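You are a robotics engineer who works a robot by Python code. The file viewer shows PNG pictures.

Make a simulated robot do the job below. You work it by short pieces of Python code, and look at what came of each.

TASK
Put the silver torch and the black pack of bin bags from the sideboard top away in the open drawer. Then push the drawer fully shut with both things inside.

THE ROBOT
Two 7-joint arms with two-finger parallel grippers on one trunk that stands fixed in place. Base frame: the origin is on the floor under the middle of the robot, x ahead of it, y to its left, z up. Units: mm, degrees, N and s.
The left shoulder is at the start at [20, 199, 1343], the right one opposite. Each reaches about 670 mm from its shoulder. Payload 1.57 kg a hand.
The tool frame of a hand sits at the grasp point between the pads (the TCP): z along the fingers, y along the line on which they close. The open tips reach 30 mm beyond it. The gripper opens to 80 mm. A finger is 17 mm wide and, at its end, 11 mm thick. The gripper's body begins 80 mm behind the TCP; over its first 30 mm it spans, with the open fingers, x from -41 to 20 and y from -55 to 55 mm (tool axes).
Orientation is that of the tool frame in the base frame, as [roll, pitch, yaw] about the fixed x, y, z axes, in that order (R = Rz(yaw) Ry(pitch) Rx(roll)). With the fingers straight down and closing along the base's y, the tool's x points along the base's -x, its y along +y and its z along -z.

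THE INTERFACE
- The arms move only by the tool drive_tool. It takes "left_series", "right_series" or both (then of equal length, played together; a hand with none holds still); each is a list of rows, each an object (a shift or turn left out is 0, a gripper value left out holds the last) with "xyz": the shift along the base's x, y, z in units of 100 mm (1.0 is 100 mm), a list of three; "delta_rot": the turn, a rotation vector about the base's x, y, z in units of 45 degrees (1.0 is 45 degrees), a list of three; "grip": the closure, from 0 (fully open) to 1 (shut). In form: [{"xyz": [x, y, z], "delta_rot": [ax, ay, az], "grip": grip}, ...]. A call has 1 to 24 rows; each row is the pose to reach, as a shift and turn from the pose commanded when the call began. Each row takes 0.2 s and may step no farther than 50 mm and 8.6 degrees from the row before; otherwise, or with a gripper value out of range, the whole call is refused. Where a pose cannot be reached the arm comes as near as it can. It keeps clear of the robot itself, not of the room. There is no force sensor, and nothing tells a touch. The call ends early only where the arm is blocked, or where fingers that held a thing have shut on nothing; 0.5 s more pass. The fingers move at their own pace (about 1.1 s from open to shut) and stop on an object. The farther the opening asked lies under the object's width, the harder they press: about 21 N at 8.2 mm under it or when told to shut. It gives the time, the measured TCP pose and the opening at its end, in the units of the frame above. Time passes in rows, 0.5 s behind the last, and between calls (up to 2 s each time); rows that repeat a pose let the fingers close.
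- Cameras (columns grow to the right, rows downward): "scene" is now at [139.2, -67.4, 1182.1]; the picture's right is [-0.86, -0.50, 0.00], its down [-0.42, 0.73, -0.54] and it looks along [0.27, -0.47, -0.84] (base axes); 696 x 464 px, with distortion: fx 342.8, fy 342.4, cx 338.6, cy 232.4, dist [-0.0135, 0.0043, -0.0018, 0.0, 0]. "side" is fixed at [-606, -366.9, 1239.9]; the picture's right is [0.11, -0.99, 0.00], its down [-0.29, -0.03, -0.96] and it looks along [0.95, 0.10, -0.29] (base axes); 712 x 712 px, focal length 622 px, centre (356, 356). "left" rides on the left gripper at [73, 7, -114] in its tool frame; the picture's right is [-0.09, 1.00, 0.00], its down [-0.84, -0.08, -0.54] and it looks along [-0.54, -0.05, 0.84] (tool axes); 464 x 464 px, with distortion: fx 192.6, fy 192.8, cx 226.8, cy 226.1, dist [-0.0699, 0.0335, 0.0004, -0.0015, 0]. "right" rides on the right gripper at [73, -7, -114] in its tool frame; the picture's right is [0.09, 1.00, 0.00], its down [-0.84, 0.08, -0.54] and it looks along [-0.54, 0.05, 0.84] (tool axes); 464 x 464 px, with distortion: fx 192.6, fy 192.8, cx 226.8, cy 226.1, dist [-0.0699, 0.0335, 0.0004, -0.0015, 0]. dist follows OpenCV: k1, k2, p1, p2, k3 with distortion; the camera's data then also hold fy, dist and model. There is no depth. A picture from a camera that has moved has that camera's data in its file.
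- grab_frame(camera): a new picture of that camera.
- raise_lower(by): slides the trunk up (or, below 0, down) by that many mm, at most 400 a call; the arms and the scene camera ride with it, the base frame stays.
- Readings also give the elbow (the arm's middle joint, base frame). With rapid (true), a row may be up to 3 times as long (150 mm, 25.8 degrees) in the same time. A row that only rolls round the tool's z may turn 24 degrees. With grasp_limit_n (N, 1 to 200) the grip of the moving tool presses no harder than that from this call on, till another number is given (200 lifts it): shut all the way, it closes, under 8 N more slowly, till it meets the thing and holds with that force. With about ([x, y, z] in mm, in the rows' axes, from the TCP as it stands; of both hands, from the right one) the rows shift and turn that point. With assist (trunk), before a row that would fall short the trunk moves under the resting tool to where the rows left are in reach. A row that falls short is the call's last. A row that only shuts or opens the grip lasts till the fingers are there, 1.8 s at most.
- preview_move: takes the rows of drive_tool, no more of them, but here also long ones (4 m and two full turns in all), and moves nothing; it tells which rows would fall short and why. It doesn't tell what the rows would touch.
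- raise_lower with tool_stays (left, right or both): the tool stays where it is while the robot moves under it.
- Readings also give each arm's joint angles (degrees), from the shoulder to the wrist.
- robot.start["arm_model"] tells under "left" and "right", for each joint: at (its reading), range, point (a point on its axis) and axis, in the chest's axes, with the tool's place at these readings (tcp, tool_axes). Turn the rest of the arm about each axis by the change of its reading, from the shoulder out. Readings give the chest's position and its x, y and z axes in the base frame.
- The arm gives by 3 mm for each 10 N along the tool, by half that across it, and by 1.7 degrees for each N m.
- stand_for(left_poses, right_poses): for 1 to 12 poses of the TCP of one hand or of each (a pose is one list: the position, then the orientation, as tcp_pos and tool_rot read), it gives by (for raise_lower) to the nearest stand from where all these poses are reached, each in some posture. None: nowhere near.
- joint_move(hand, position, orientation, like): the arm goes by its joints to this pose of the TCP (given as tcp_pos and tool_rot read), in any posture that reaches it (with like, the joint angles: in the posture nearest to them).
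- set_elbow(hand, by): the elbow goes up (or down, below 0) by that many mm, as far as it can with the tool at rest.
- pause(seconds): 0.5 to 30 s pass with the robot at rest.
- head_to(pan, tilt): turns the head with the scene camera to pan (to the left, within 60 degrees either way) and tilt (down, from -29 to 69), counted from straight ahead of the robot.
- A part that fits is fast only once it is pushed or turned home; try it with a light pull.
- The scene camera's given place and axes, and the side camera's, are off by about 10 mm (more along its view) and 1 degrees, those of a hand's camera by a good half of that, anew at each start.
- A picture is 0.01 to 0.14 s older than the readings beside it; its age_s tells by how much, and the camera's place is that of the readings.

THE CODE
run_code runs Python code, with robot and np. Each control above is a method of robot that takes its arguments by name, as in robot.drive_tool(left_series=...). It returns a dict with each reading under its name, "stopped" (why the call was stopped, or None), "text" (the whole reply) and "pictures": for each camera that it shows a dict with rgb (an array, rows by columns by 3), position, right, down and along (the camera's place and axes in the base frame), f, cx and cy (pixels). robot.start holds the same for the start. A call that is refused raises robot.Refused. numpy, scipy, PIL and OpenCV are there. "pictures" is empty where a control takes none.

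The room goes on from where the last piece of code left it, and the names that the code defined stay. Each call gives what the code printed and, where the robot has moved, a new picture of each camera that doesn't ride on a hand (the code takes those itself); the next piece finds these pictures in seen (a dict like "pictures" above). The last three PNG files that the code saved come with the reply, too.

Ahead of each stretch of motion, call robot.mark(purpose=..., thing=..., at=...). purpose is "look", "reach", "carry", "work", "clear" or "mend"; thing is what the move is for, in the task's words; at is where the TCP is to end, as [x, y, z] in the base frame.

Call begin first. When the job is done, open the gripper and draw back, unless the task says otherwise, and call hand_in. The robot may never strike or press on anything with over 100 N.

Request:
begin()

```text
The code runs in /workdir/runs/start0.
clock: 0.0
left_tcp_pos: [349.4, -3.2, 1238.6]
left_tool_rot: [-180.0, 0.0, -179.9]
left_opening: 80.2
left_joint angles: [90.8, 1.0, -64.0, 73.6, 83.0, -115.2, 71.2]
left_elbow: [258.3, 180.8, 1355.7]
right_tcp_pos: [280.7, -347.1, 1115.9]
right_tool_rot: [-179.9, 0.1, -180.0]
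right_opening: 80.0
right_joint angles: [28.9, 74.7, -23.7, 112.2, 79.8, -100.6, 28.0]
right_elbow: [76.3, -428.0, 1290.0]
trunk travel left (down, up): [-718.0, 522.0]
chest position: [-0.1, -1.2, 1342.5]
chest axes: [[1.0, 0.0002, 0.0], [-0.0002, 1.0, 0.0], [0.0, 0.0, 1.0]]
head pan, tilt: [-59.7, 57.1]
at 0 s; pictures: scene, side
```

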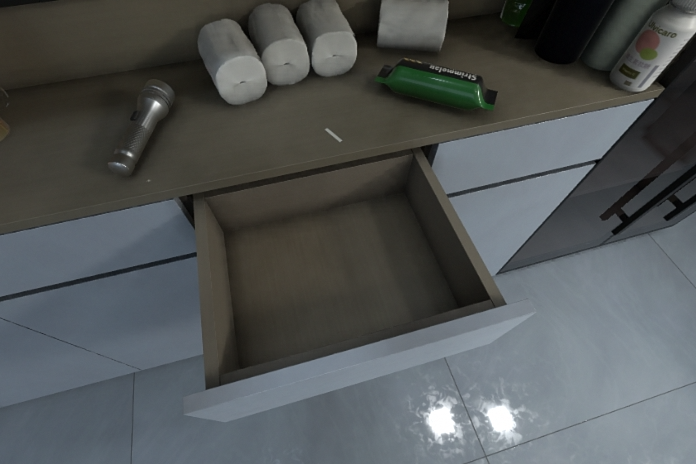

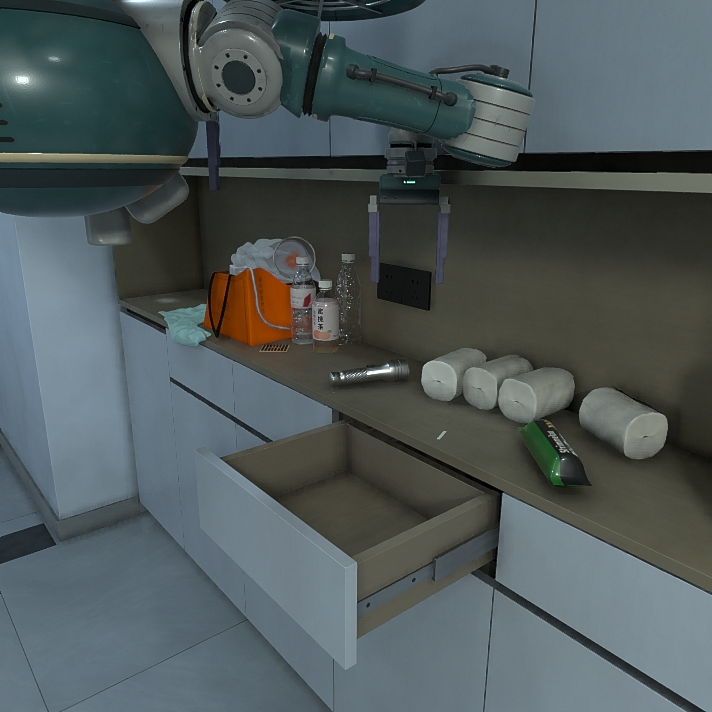

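```python
from PIL import Image
import cv2, json
S=robot.start
print(S.keys())
for k,v in S.items():
    if k not in('pictures','text'): print(k,v)
for c,p in S['pictures'].items():
    print(c,{k:v for k,v in p.items() if k!='rgb'})
def save(p,name,s=2,box=None):
    im=Image.fromarray(p['rgb'] if isinstance(p,dict) else p)
    if box: im=im.crop(box)
    im=im.resize((int(im.width*s),int(im.height*s)),Image.LANCZOS); im.save(name)
P0=S['pictures']
save(P0['scene'],'scene.png',2)
L=robot.grab_frame(camera='left'); R=robot.grab_frame(camera='right')
print(L['text'])
save(L['pictures']['left'],'l.png',2);save(R['pictures']['right'],'r.png',2)
```

```text
dict_keys(['stopped', 'text', 'clock', 'left_tcp_pos', 'left_tool_rot', 'left_opening', 'left_joint angles', 'left_elbow', 'right_tcp_pos', 'right_tool_rot', 'right_opening', 'right_joint angles', 'right_elbow', 'trunk travel left (down, up)', 'chest position', 'chest axes', 'head pan, tilt', 'pictures', 'arm_model'])
stopped None
clock 0.0
left_tcp_pos [349.4, -3.2, 1238.6]
left_tool_rot [-180.0, 0.0, -179.9]
left_opening 80.2
left_joint angles [90.8, 1.0, -64.0, 73.6, 83.0, -115.2, 71.2]
left_elbow [258.3, 180.8, 1355.7]
right_tcp_pos [280.7, -347.1, 1115.9]
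right_tool_rot [-179.9, 0.1, -180.0]
right_opening 80.0
right_joint angles [28.9, 74.7, -23.7, 112.2, 79.8, -100.6, 28.0]
right_elbow [76.3, -428.0, 1290.0]
trunk travel left (down, up) [-718.0, 522.0]
chest position [-0.1, -1.2, 1342.5]
chest axes [[1.0, 0.0002, 0.0], [-0.0002, 1.0, 0.0], [0.0, 0.0, 1.0]]
head pan, tilt [-59.7, 57.1]
arm_model {'left': {'at': [90.82, 1.0, -63.97, 73.57, 82.97, -115.17, 71.21], 'range': [[-66.0, 170.0], [-23.0, 147.0], [-147.0, 147.0], [2.0, 144.0], [-164.0, 164.0], [-115.0, 115.0], [-172.0, 172.0]], 'point': [[20.0, 137.8, 0.0], [20.0, 198.9, 0.0], [91.7, 200.2, 1.0], [259.4, 179.6, 14.9], [305.1, 126.1, 42.1], [348.8, -2.5, 105.9], [348.9, -2.5, 50.9]], 'axis': [[0.0, -1.0, 0.0], [-0.0143, 0.0, 0.9999], [-0.9997, -0.0174, -0.0143], [0.0205, -0.4388, -0.8983], [-0.2917, 0.8568, -0.4252], [-0.9466, -0.3224, -0.0002], [-0.0002, -0.0001, 1.0]], 'slides': [False, False, False, False, False, False, False], 'tcp': [348.9, -2.5, -104.1], 'tool_axes': [[-1.0, -0.0003, -0.0002], [-0.0003, 1.0, 0.0001], [0.0002, 0.0001, -1.0]]}, 'right': {'at': [28.94, 74.73, -23.7, 112.23, 79.76, -100.6, 28.01], 'range': [[-66.0, 170.0], [-23.0, 147.0], [-147.0, 147.0], [2.0, 144.0], [-164.0, 164.0], [-115.0, 115.0], [-172.0, 172.0]], 'point': [[20.0, -137.8, 0.0], [20.0, -198.9, 0.0], [29.1, -268.2, -16.5], [76.4, -426.9, -52.4], [150.6, -416.6, -44.0], [280.8, -347.1, -16.5], [280.8, -347.1, -71.5]], 'axis': [[0.0, -1.0, 0.0], [-0.8751, 0.0, -0.4839], [0.1274, -0.9647, -0.2304], [-0.0756, -0.2411, 0.9676], [0.8673, 0.4629, 0.1831], [0.4708, -0.8823, 0.0006], [-0.0004, -0.0009, -1.0]], 'slides': [False, False, False, False, False, False, False], 'tcp': [280.7, -347.3, -226.5], 'tool_axes': [[-1.0, -0.0013, 0.0004], [-0.0013, 1.0, -0.0009], [-0.0004, -0.0009, -1.0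]]}}
scene {'position': array([ 139.2,  -67.4, 1182.1]), 'right': array([-0.8636, -0.5042,  0.    ]), 'down': array([-0.4235,  0.7254, -0.5426]), 'along': array([ 0.2736, -0.4686, -0.84  ]), 'f': 342.8, 'cx': 338.6, 'cy': 232.4, 'fy': 342.4, 'dist': array([-0.0135,  0.0043, -0.0018,  0.    ,  0.    ]), 'model': 'radial', 'age_s': 0.022}
right {'position': array([ 208.2, -352.8, 1230.3]), 'right': array([-9.600e-02,  9.954e-01,  6.000e-04]), 'down': array([0.836 , 0.0802, 0.5428]), 'along': array([ 0.5402,  0.0526, -0.8399]), 'f': 192.6, 'cx': 226.8, 'cy': 226.1, 'fy': 192.8, 'dist': array([-0.0699,  0.0335,  0.0004, -0.0015,  0.    ]), 'model': 'radial', 'age_s': 0.029}
left {'position': array([ 275.1,    4.2, 1352.3]), 'right': array([ 9.090e-02,  9.959e-01, -1.000e-04]), 'down': array([ 0.8362, -0.0763,  0.543 ]), 'along': array([ 0.5407, -0.0495, -0.8398]), 'f': 192.6, 'cx': 226.8, 'cy': 226.1, 'fy': 192.8, 'dist': array([-0.0699,  0.0335,  0.0004, -0.0015,  0.    ]), 'model': 'radial', 'age_s': 0.039}
side {'position': array([-606. , -366.9, 1239.9]), 'right': array([ 0.1083, -0.9941,  0.    ]), 'down': array([-0.2922, -0.0318, -0.9558]), 'along': array([ 0.9502,  0.1035, -0.2939]), 'f': 621.6, 'cx': 356.0, 'cy': 356.0, 'age_s': 0.076}
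taken
at 0 s; pictures: scene.png, l.png, r.png
```

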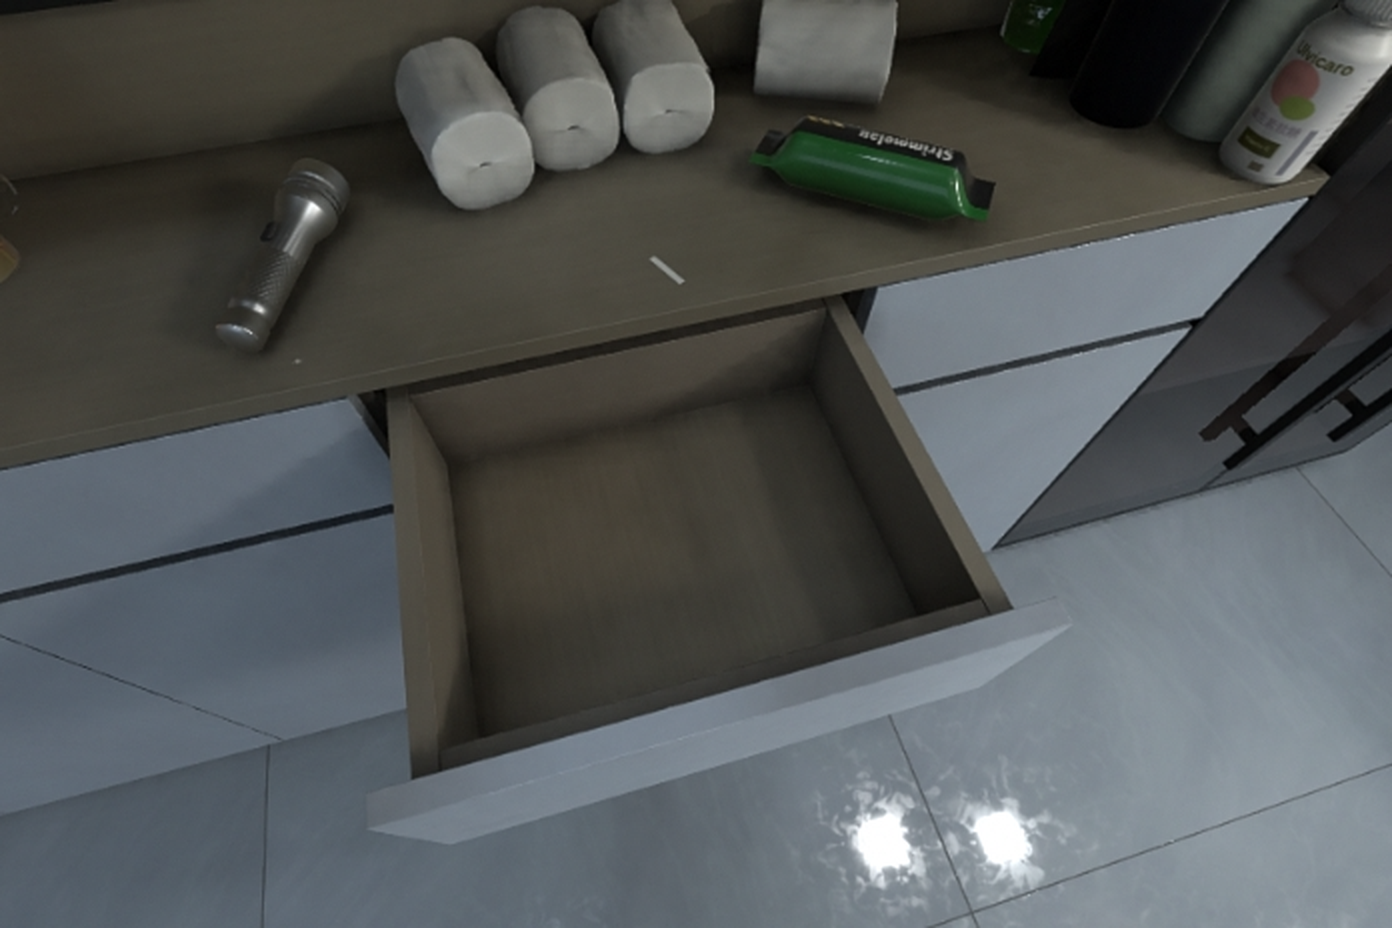

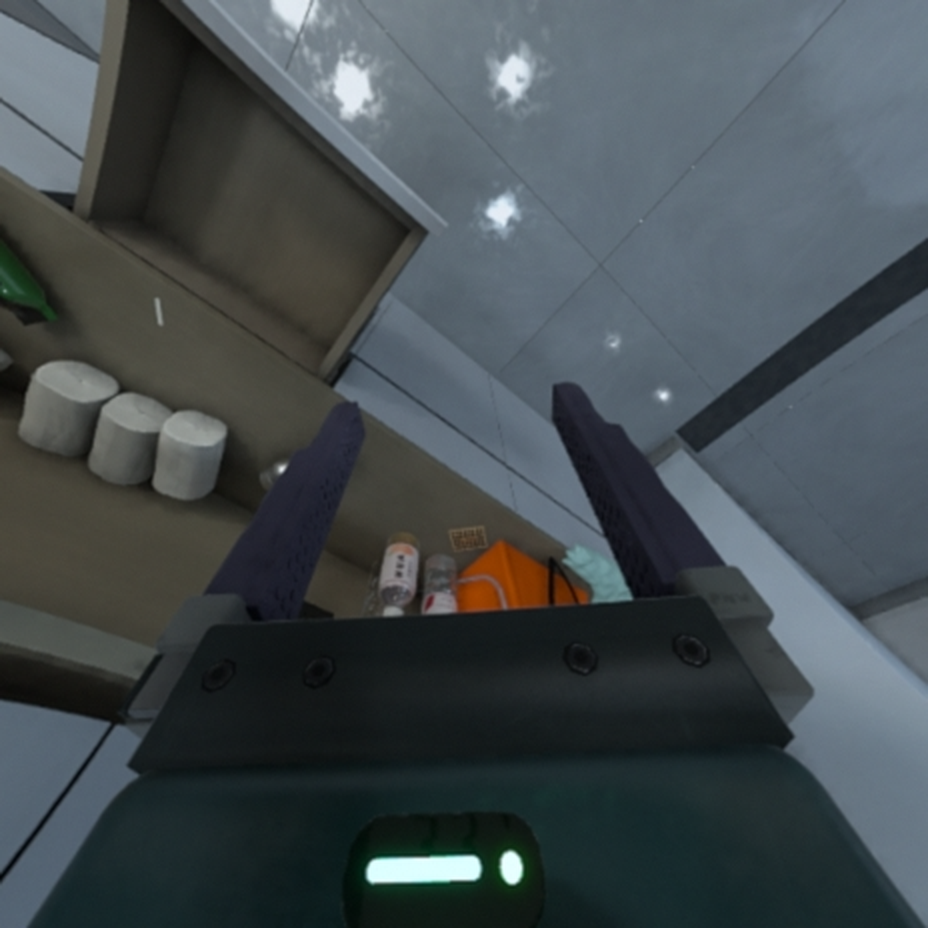

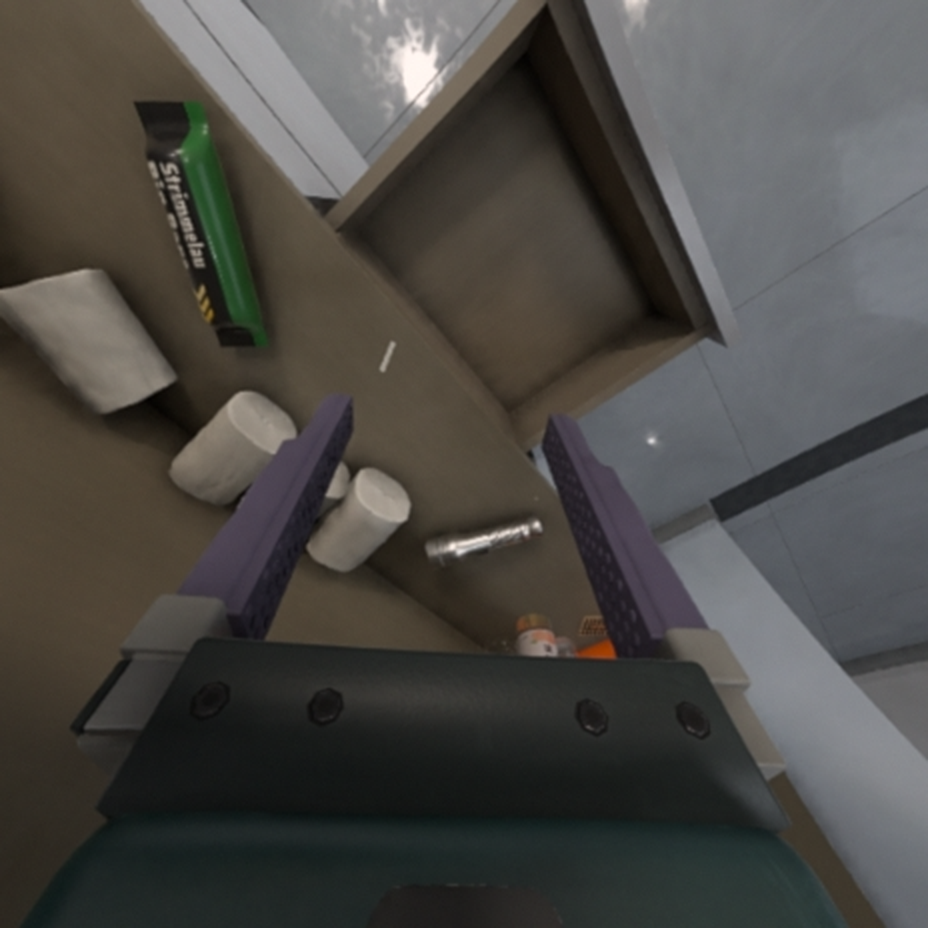

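```python
C={'scene':P0['scene'],'side':P0['side'],'left':L['pictures']['left'],'right':R['pictures']['right']}
from PIL import ImageDraw
def grid(p,name,box,s,step=10,gain=1.0):
    a=np.clip(255*(p['rgb']/255.)**(1/gain),0,255).astype(np.uint8)
    im=Image.fromarray(a).crop(box); im=im.resize((im.width*s,im.height*s),Image.BICUBIC)
    d=ImageDraw.Draw(im)
    for x in range((box[0]//step+1)*step,box[2],step):
        X=(x-box[0]+.5)*s
        d.line([(X,0),(X,7)],fill=(255,255,0)); 
        if x%(2*step)==0: d.text((X-8,8),str(x),fill=(255,255,0))
        for y in range((box[1]//step+1)*step,box[3],step):
            Y=(y-box[1]+.5)*s
            if x%(2*step)==0 and y%(2*step)==0: d.ellipse([X-1,Y-1,X+1,Y+1],fill=(255,0,0))
    for y in range((box[1]//step+1)*step,box[3],step):
        Y=(y-box[1]+.5)*s
        d.line([(0,Y),(7,Y)],fill=(255,255,0))
        if y%(2*step)==0: d.text((9,Y-5),str(y),fill=(255,255,0))
    im.save(name)
grid(C['side'],'a.png',(180,330,420,680),4,gain=1.3)
grid(C['side'],'b.png',(410,330,690,600),5,gain=1.3)
grid(C['scene'],'c.png',(160,120,560,440),4,gain=1.4)
```

```text
at 0 s; pictures: a.png, b.png, c.png
```

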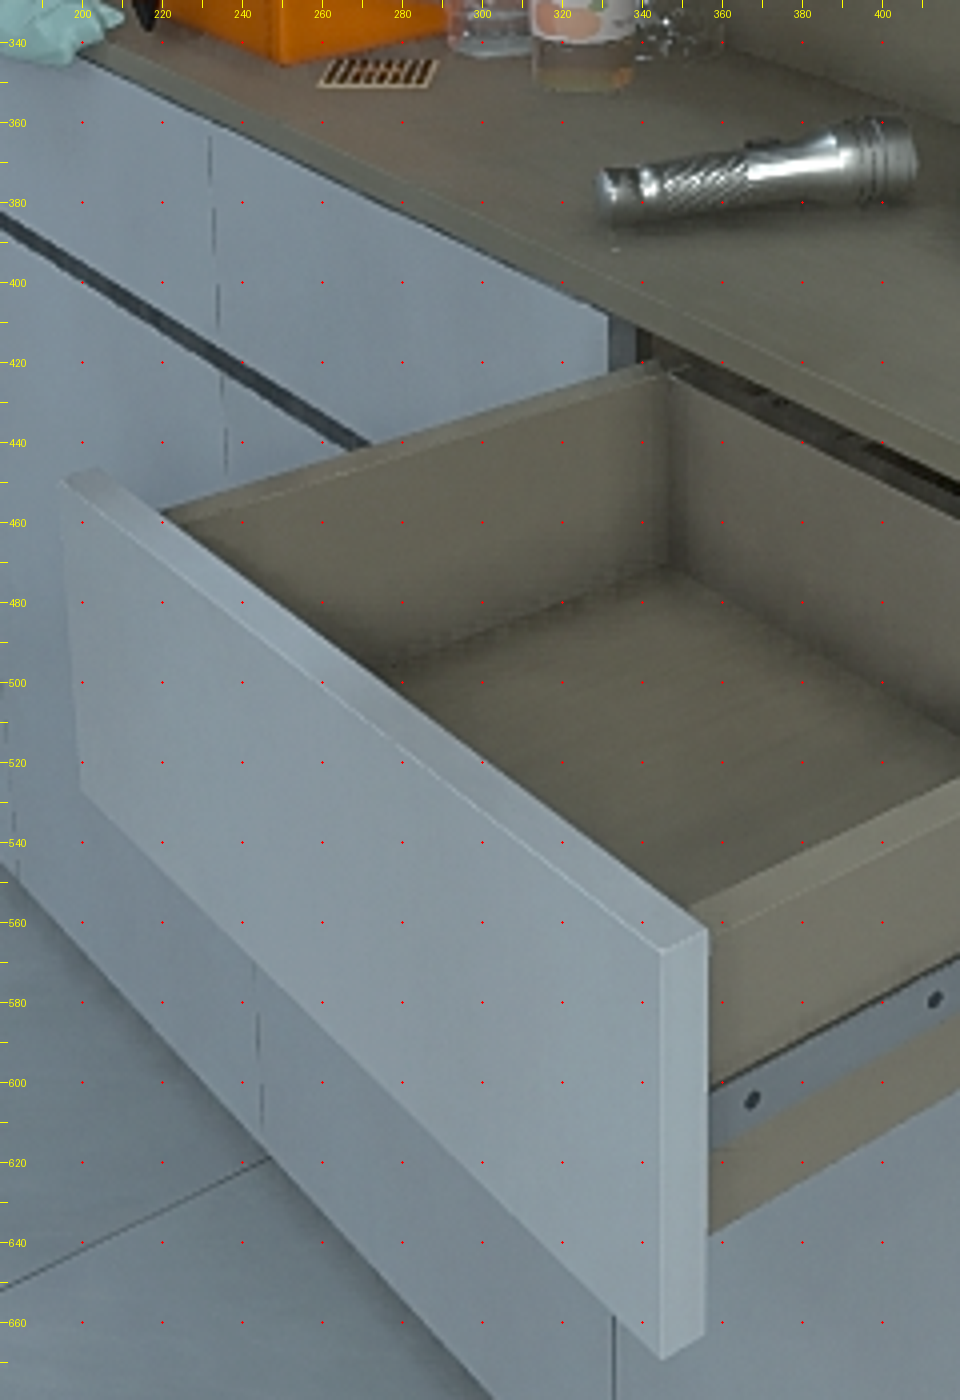

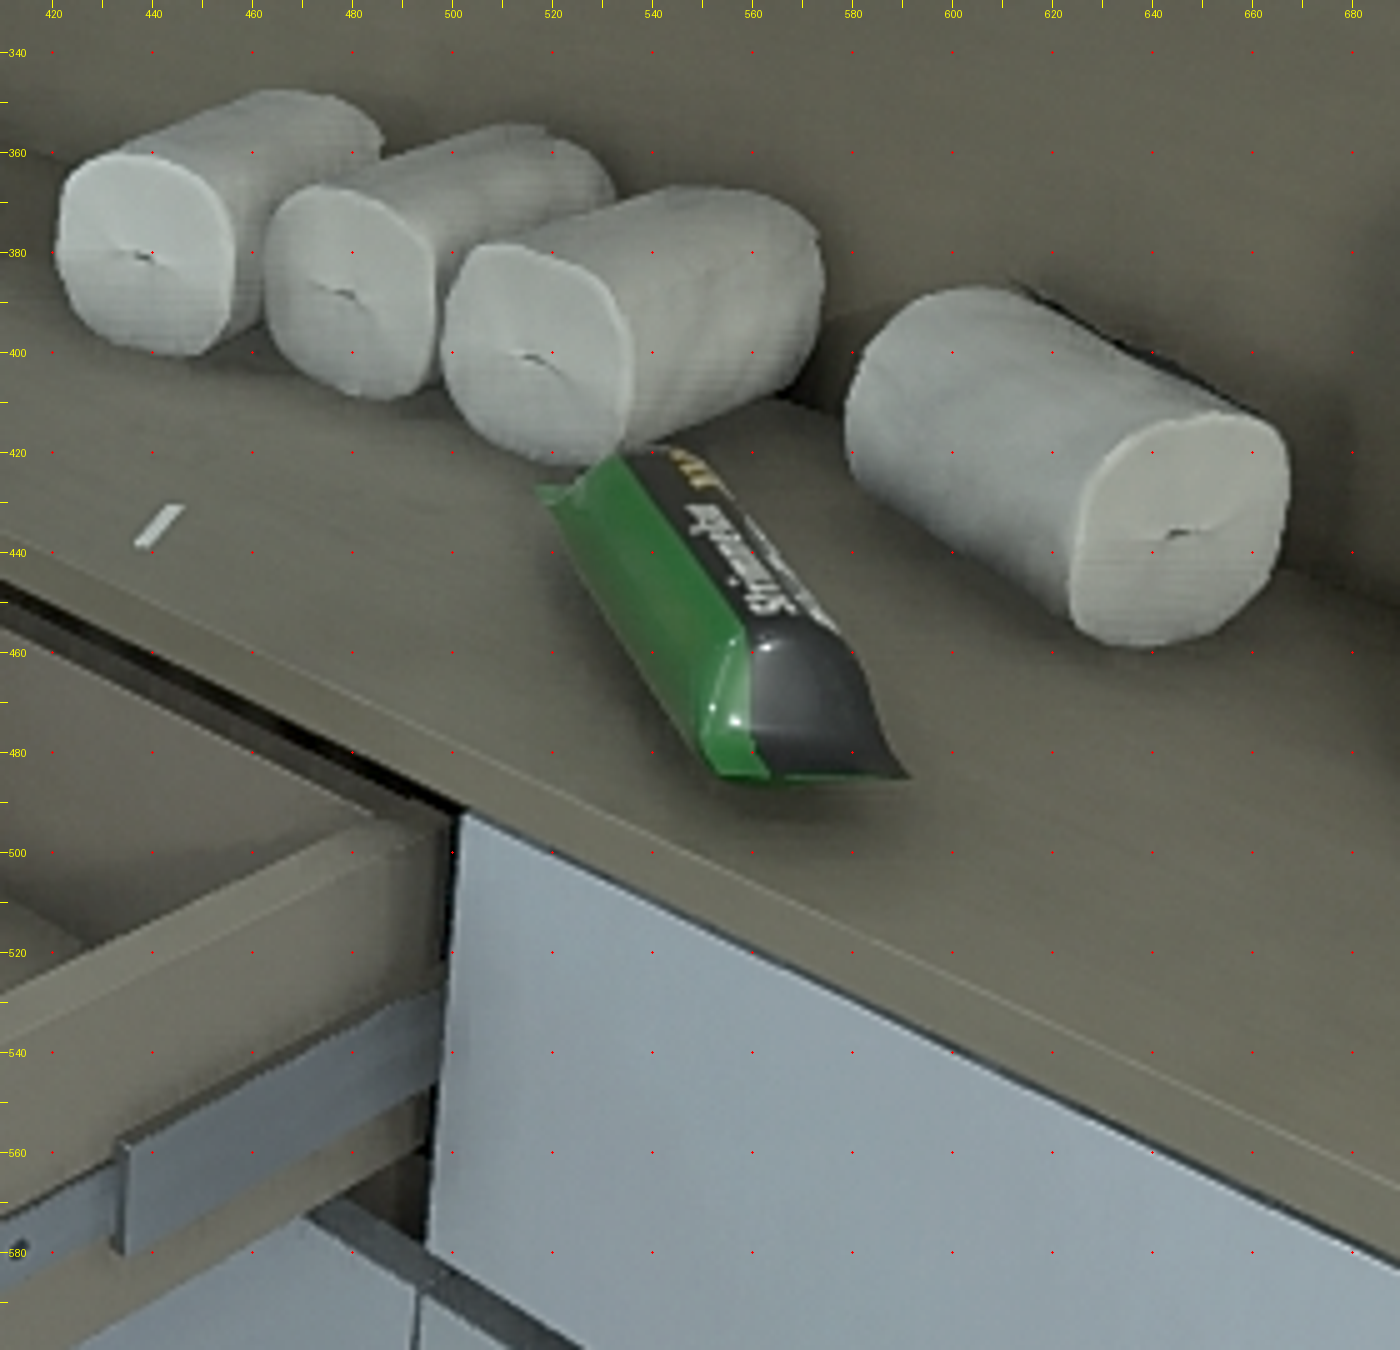

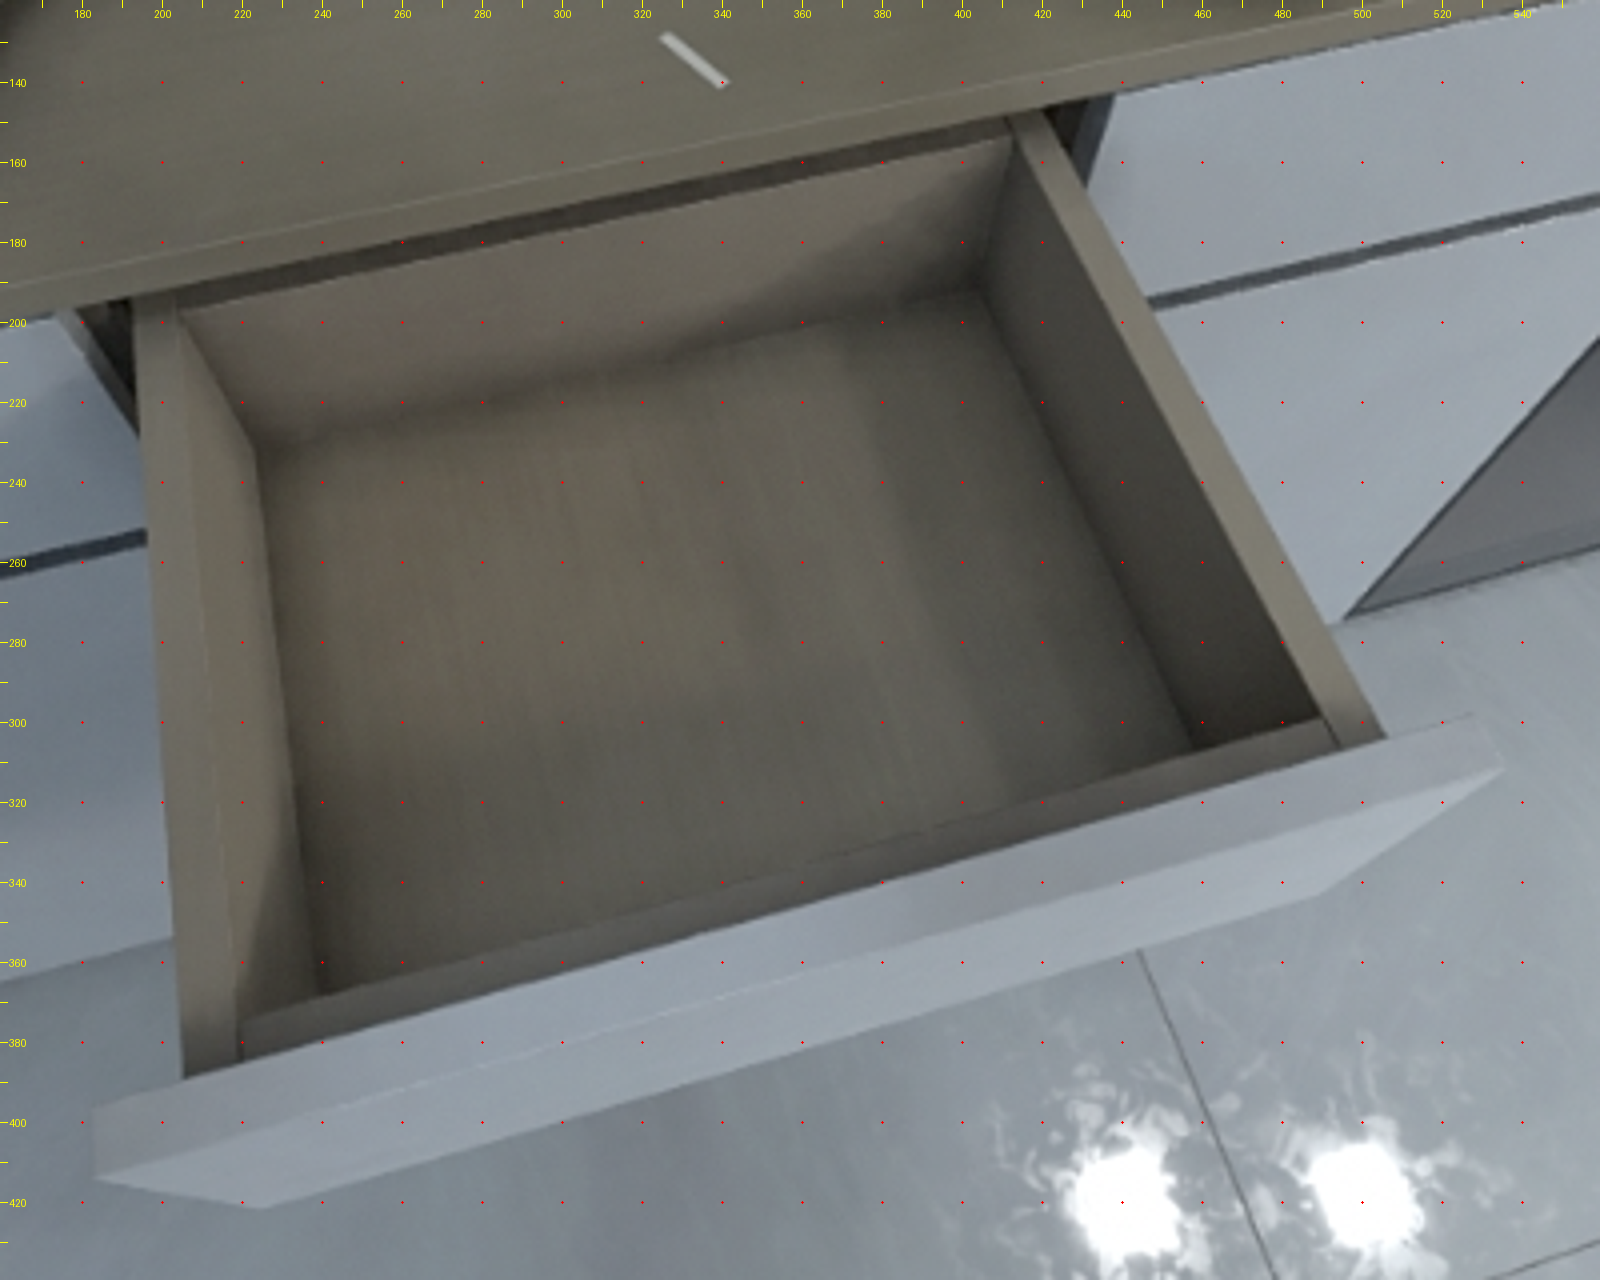

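```python
grid(C['right'],'a.png',(40,0,400,320),4,gain=1.4)
grid(C['left'],'b.png',(0,0,280,290),5,gain=1.4)
grid(C['scene'],'c.png',(90,0,520,200),4,gain=1.4)
```

```text
at 0 s; pictures: a.png, b.png, c.png
```

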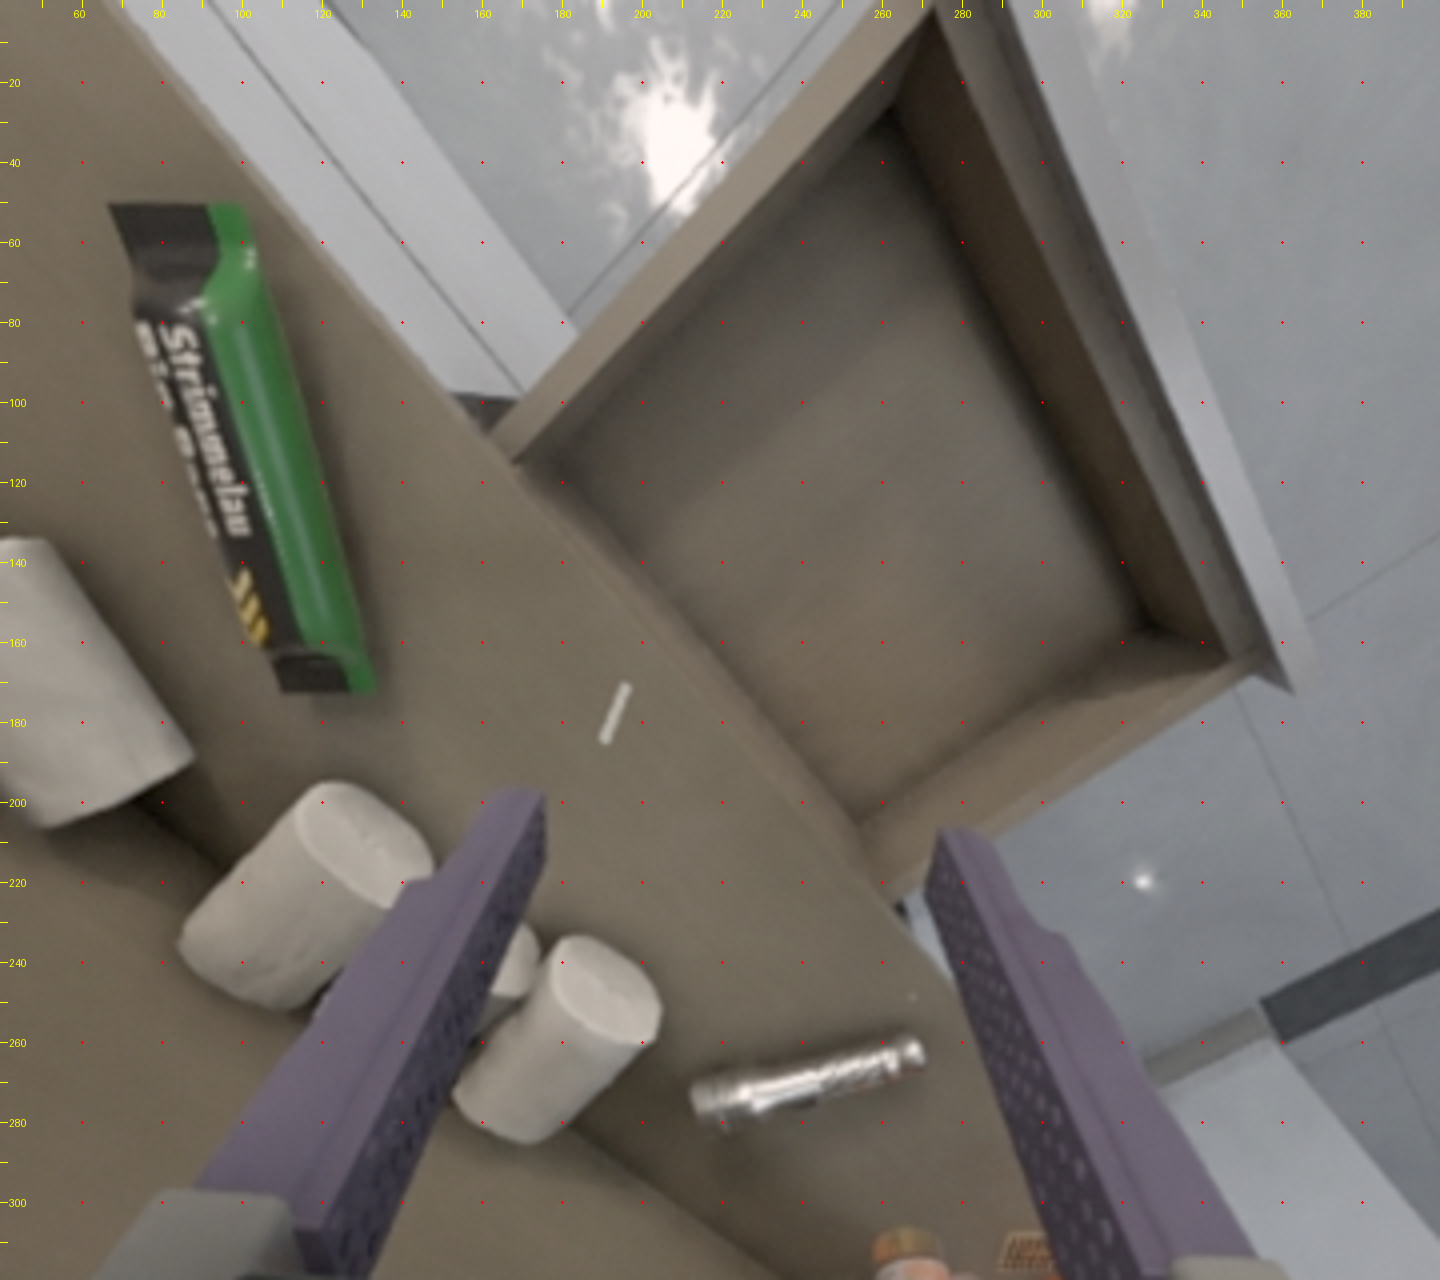

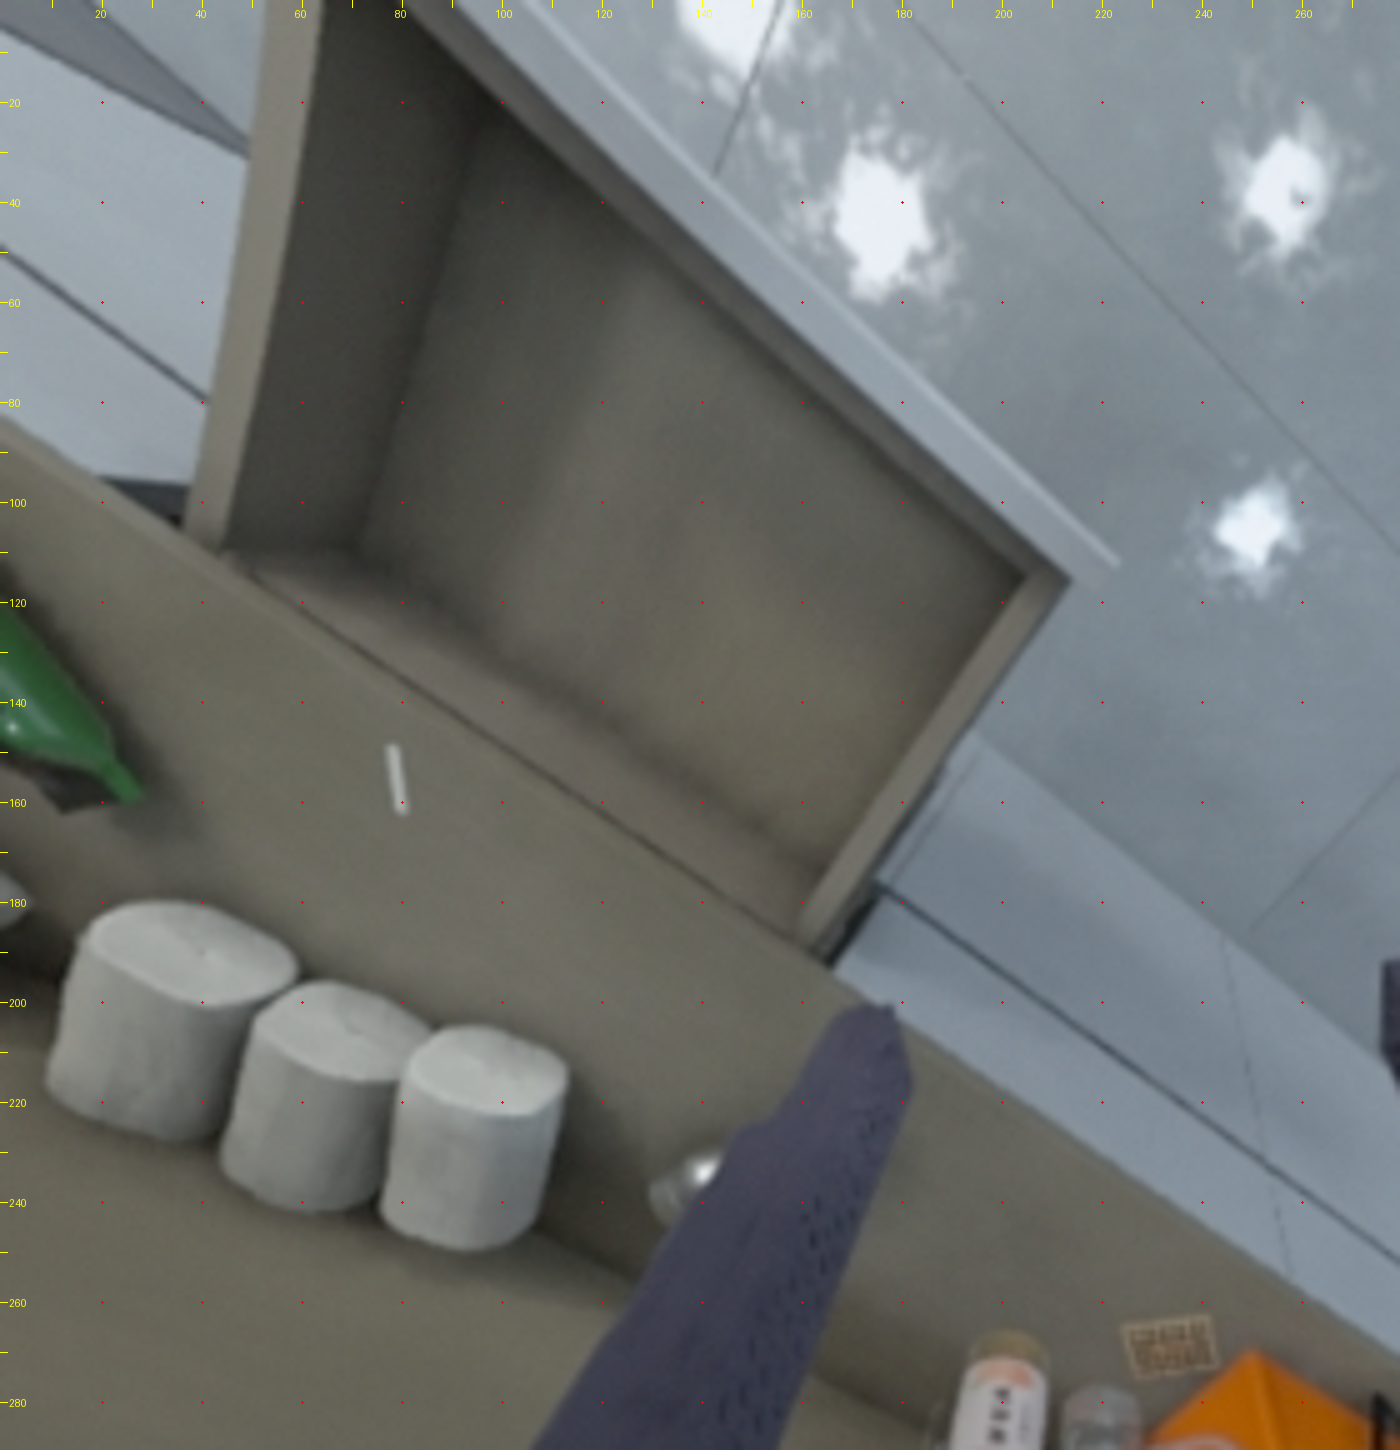

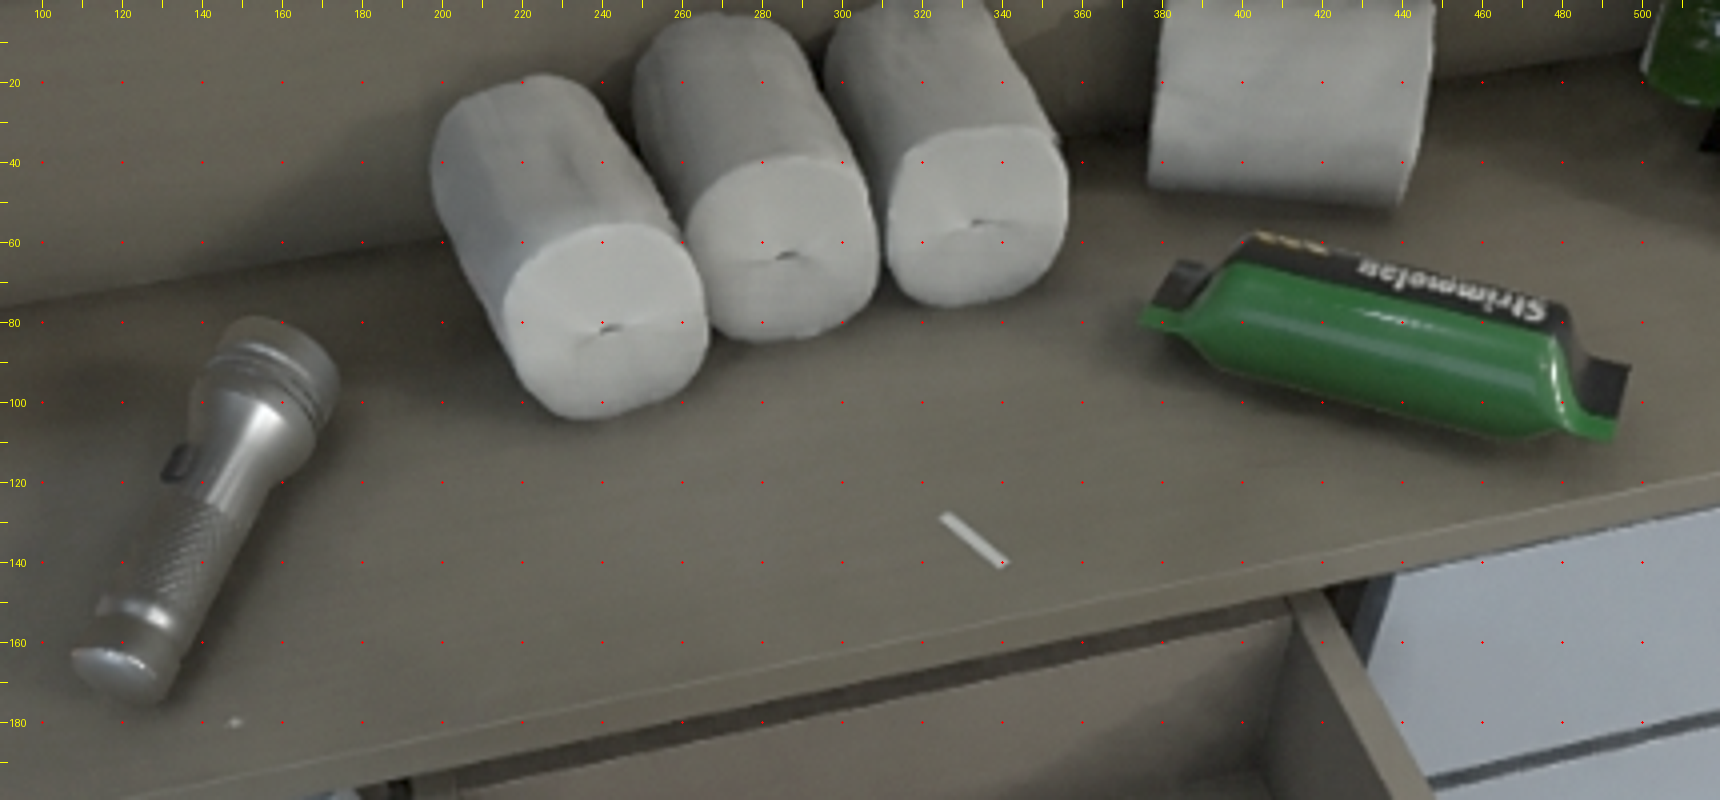

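```python
from scipy.optimize import least_squares
from scipy.spatial.transform import Rotation as Rot
def cam(p,d=None):
    Rm=np.array([p['right'],p['down'],p['along']],float).T
    u,_,vt=np.linalg.svd(Rm); Rm=u@vt
    pos=np.array(p['position'],float)
    if d is not None:
        pos=pos+Rm@d[:3]; Rm=Rm@Rot.from_rotvec(np.radians(d[3:])).as_matrix()
    K=np.array([[p['f'],0,p['cx']],[0,p.get('fy',p['f']),p['cy']],[0,0,1.]])
    return dict(pos=pos,R=Rm,K=K,dist=np.array(p.get('dist',np.zeros(5)),float))
def proj(c,X):
    X=np.atleast_2d(np.array(X,float)); Y=(X-c['pos'])@c['R']
    return cv2.projectPoints(Y,np.zeros(3),np.zeros(3),c['K'],c['dist'])[0].reshape(-1,2)
def ray(c,uv):
    n=cv2.undistortPointsIter(np.array([[uv]],float),c['K'],c['dist'],None,None,(3,100,1e-9)).ravel()
    v=c['R']@np.array([n[0],n[1],1]); return v/np.linalg.norm(v)
def onz(c,uv,z):
    v=ray(c,uv); return c['pos']+v*(z-c['pos'][2])/v[2]
def tri(obs):
    A=np.zeros((3,3));b=np.zeros(3)
    for c,uv in obs:
        v=ray(c,uv);M=np.eye(3)-np.outer(v,v);A+=M;b+=M@c['pos']
    return np.linalg.solve(A,b)
O={
'stripA':dict(scene=(340.2,140.6),side=(437.5,438.6),right=(196,170.5),left=(78,148.5)),
'stripB':dict(scene=(325.3,128.3),side=(445,430.8),right=(190.3,185.3),left=(80.2,162.2)),
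'crumb':dict(scene=(148,180),side=(333,392),right=(267.6,248.6)),
'h1':dict(scene=(242,81.5),side=(438,380.8)),
'h2':dict(scene=(286,63.3),side=(478.5,388.2),left=(70,205)),
'h3':dict(scene=(334.3,55),side=(516,400.8),left=(40,190),right=(130.5,208.5)),
'fTOL':dict(scene=(183.5,414),side=(195,449.3),left=(223.3,112.3)),
'fTIL':dict(scene=(182.6,396.5),side=(204,446.2),right=(363,172.8)),
'fTOR':dict(scene=(535.7,311.3),side=(345,567.3)),
'fTIR':dict(scene=(527.7,297.5),side=(356.3,561.7)),
'fBOL':dict(scene=(224.5,421.6),side=(199.5,527)),
'fBOR':dict(scene=(489,343),side=(345,669.5)),
'pGF':dict(scene=(374.6,79.8),side=(516.5,426.7),right=(133.5,172.3),left=(28,160)),
'pBF':dict(scene=(383.5,64.3),right=(109.5,172.3),left=(12,162)),
'pGN':dict(scene=(492.7,109.6),side=(553.5,484.7),right=(100,50.3)),
'pBN':dict(scene=(497,91),side=(591.5,484.7),right=(66.5,50.5)),
'iTBL':dict(scene=(204.5,197.5),side=(346.5,423)),
'iTFL':dict(scene=(219,374.5),right=(346.5,163.8),left=(204.7,114.3)),
'iTFR':dict(scene=(489.5,298.8),right=(273.3,3)),
'iBBL':dict(scene=(223.5,232.5),side=(347,470.5),right=(254,206)),
'iBBR':dict(scene=(405,191),left=(70.5,110)),
}
names=list(O); cn=['scene','side','left','right']
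X0=np.array([tri([(cam(C[c]),uv) for c,uv in O[n].items()]) for n in names])
sig={'scene':[6,6,10,.6,.6,.6],'side':[6,6,10,.6,.6,.6],'left':[3.5,3.5,6,.4,.4,.4],'right':[3.5,3.5,6,.4,.4,.4]}
def res(x):
    D=x[:24].reshape(4,6);X=x[24:].reshape(-1,3);cs={c:cam(C[c],D[i]) for i,c in enumerate(cn)}
    r=[(D[i]/sig[c]) for i,c in enumerate(cn)]
    for n,P in zip(names,X):
        for c,uv in O[n].items(): r.append((proj(cs[c],P)[0]-uv)/.7)
    Q=dict(zip(names,X))
    r.append(np.array([Q['stripA'][2]-Q['crumb'][2],Q['stripB'][2]-Q['crumb'][2],Q['fTOL'][2]-Q['fTOR'][2],Q['fBOL'][2]-Q['fBOR'][2],*(Q['fTOL']-Q['fBOL'])[:2],*(Q['fTOR']-Q['fBOR'])[:2],Q['iTBL'][2]-Q['iTFL'][2],Q['iTFR'][2]-Q['iTFL'][2]])/.7)
    return np.concatenate(r)
s=least_squares(res,np.r_[np.zeros(24),X0.ravel()],loss='soft_l1')
D=dict(zip(cn,s.x[:24].reshape(4,6)));Q=dict(zip(names,s.x[24:].reshape(-1,3)))
np.set_printoptions(precision=1,suppress=True)
cs={c:cam(C[c],D[c]) for c in cn}
print(D,s.cost)
for n,x0 in zip(names,X0): print(n,Q[n],x0,[np.round(np.linalg.norm(proj(cs[c],Q[n])[0]-uv),1).item() for c,uv in O[n].items()])
```

```text
{'scene': array([-2.8,  0.6, -0.8, -0.8,  0.1,  0.6]), 'side': array([ 1.5, -1.6, -1.9,  0.1,  0.2, -0.5]), 'left': array([-0.4, -0. ,  0.9,  0. , -0.3,  0.1]), 'right': array([ 0.3, -0.7, -0.4,  0.3,  0.3, -0.4])} 12.106522425869768
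stripA [ 334.5 -405.4  818. ] [ 335.6 -404.7  818.3] [0.2, 0.1, 0.1, 0.4]
stripB [ 368.8 -418.1  817.8] [ 370.5 -417.5  817.5] [0.3, 0.3, 0.5, 0.1]
crumb [ 530.  -205.4  818. ] [ 534.2 -205.1  815.8] [0.2, 0.3, 0.3]
h1 [ 511.4 -407.6  856.8] [ 508.3 -404.3  858.9] [0.0, 0.0]
h2 [ 477.7 -480.1  857.7] [ 477.4 -476.9  858.7] [0.3, 0.1, 0.4]
h3 [ 422.5 -540.4  856.8] [ 423.9 -539.9  857.3] [0.2, 0.4, 0.5, 1.5]
fTOL [291.8  -9.5 795.3] [290.6  -8.6 793.4] [0.3, 0.4, 0.5]
fTIL [303.1 -21.4 796.5] [305.3 -20.7 793.4] [0.1, 0.1, 0.1]
fTOR [   9.1 -293.6  795.3] [   8.1 -294.2  797.6] [0.2, 0.2]
fTIR [  21.3 -305.7  795.6] [  20.5 -306.2  797.8] [0.1, 0.1]
fBOL [292.1  -9.4 649.1] [287.4 -10.7 652.1] [0.6, 0.9]
fBOR [   9.1 -293.8  648.8] [   8.2 -295.3  651.4] [0.3, 0.4]
pGF [ 342.9 -531.2  842.6] [ 344.9 -530.4  843.3] [0.5, 0.1, 0.3, 1.3]
pBF [ 349.1 -582.4  839.5] [ 348.7 -576.7  848.8] [0.7, 0.3, 0.4]
pGN [ 154.3 -553.6  841.9] [ 155.5 -552.   844. ] [0.3, 0.3, 0.1]
pBN [ 161.4 -604.   841. ] [ 162.5 -602.   843.2] [0.3, 0.1, 0.1]
iTBL [ 473.1 -238.7  777.9] [ 468.7 -237.2  780.1] [0.1, 0.1]
iTFL [291.5 -56.6 777.9] [293.6 -58.9 776.3] [0.3, 0.4, 0.4]
iTFR [  57.2 -291.3  778. ] [  63.6 -292.4  793.6] [0.4, 0.4]
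iBBL [ 474.  -239.1  678. ] [ 475.8 -238.8  677.3] [0.1, 0.5, 0.8]
iBBR [ 239.5 -488.9  665.2] [ 240.2 -470.4  695. ] [0.3, 0.5]
at 0 s; pictures: none, as the robot has not moved
```

```python
u=Q['fTOL']-Q['fTOR'];u[2]=0;u/=np.linalg.norm(u); n=np.array([u[1],-u[0],0]);ez=np.array([0,0,1.])
print(u*100,n*100,np.degrees(np.arctan2(u[1],u[0])))
def un(P): return np.array([P@u,P@n,P[2]])
def xyz(a,b,z): return a*u+b*n+z*ez
for k in Q: print(k,un(Q[k]))
def T(**o):
    P=tri([(cs[c],uv) for c,uv in o.items()]); return P,un(P),[np.round(np.linalg.norm(proj(cs[c],P)[0]-uv),1).item() for c,uv in o.items()]
print('neigh R',T(scene=(438,143),side=(502,492.5)))
print('neigh L',T(scene=(173,198),side=(331.5,408.5)))
print('tail',T(scene=(120,167),side=(330,378),right=(270,262)))
print('head',T(scene=(159,89),side=(407,369),right=(213.5,274)))
print('button',T(scene=(133.5,115.5),side=(370.5,365.3),right=(240,275.3)))
for uv in [(160,190),(400,141.5),(520,117.5)]: print('edge',un(onz(cs['scene'],uv,818)))
for uv in [(90,76),(195,60),(470,18)]: print('wall',un(onz(cs['scene'],uv,818)))
grid(C['side'],'a.png',(100,0,712,330),3,gain=1.4)
grid(C['left'],'b.png',(0,260,140,464),6,gain=1.6)
grid(C['scene'],'c.png',(480,0,696,160),5,gain=1.6)
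```

```text
[70.5 70.9  0. ] [ 70.9 -70.5   0. ] 45.13718433473243
stripA [-51.4 523.1 818. ]
stripB [-36.2 556.3 817.8]
crumb [228.3 520.6 818. ]
h1 [ 71.9 650.  856.8]
h2 [ -3.3 677.2 857.7]
h3 [-85.  680.7 856.8]
fTOL [199.1 213.6 795.3]
fTIL [198.6 229.9 796.5]
fTOR [-201.7  213.6  795.3]
fTIR [-201.6  230.7  795.6]
fBOL [199.4 213.7 649.1]
fBOR [-201.8  213.7  648.8]
pGF [-134.6  617.7  842.6]
pBF [-166.6  658.3  839.5]
pGN [-283.5  499.9  841.9]
pBN [-314.3  540.4  841. ]
iTBL [164.6 503.7 777.9]
iTFL [165.4 246.5 777.9]
iTFR [-166.1  246.1  778. ]
iBBL [164.9 504.6 678. ]
iBBR [-177.6  514.7  665.2]
neigh R (array([ 208.2, -496.4,  796.5]), array([-205. ,  497.7,  796.5]), [0.3, 0.3])
neigh L (array([ 495.8, -207.1,  797. ]), array([202.9, 497.5, 797. ]), [0.2, 0.2])
tail (array([ 561. , -195.1,  836.9]), array([257.4, 535.3, 836.9]), [0.8, 0.6, 0.4])
head (array([ 631.2, -345.6,  837.9]), array([200.3, 691.2, 837.9]), [3.6, 0.6, 1.9])
button (array([ 607.8, -272.1,  850.6]), array([235.9, 622.8, 850.6]), [0.3, 0.3, 0.2])
edge [211.7 497.8 818. ]
edge [-137.2  497.1  818. ]
edge [-340.1  496.4  818. ]
wall [333.6 801.1 818. ]
wall [150.1 799.2 818. ]
wall [-405.7  797.1  818. ]
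at 0 s; pictures: a.png, b.png, c.png
```

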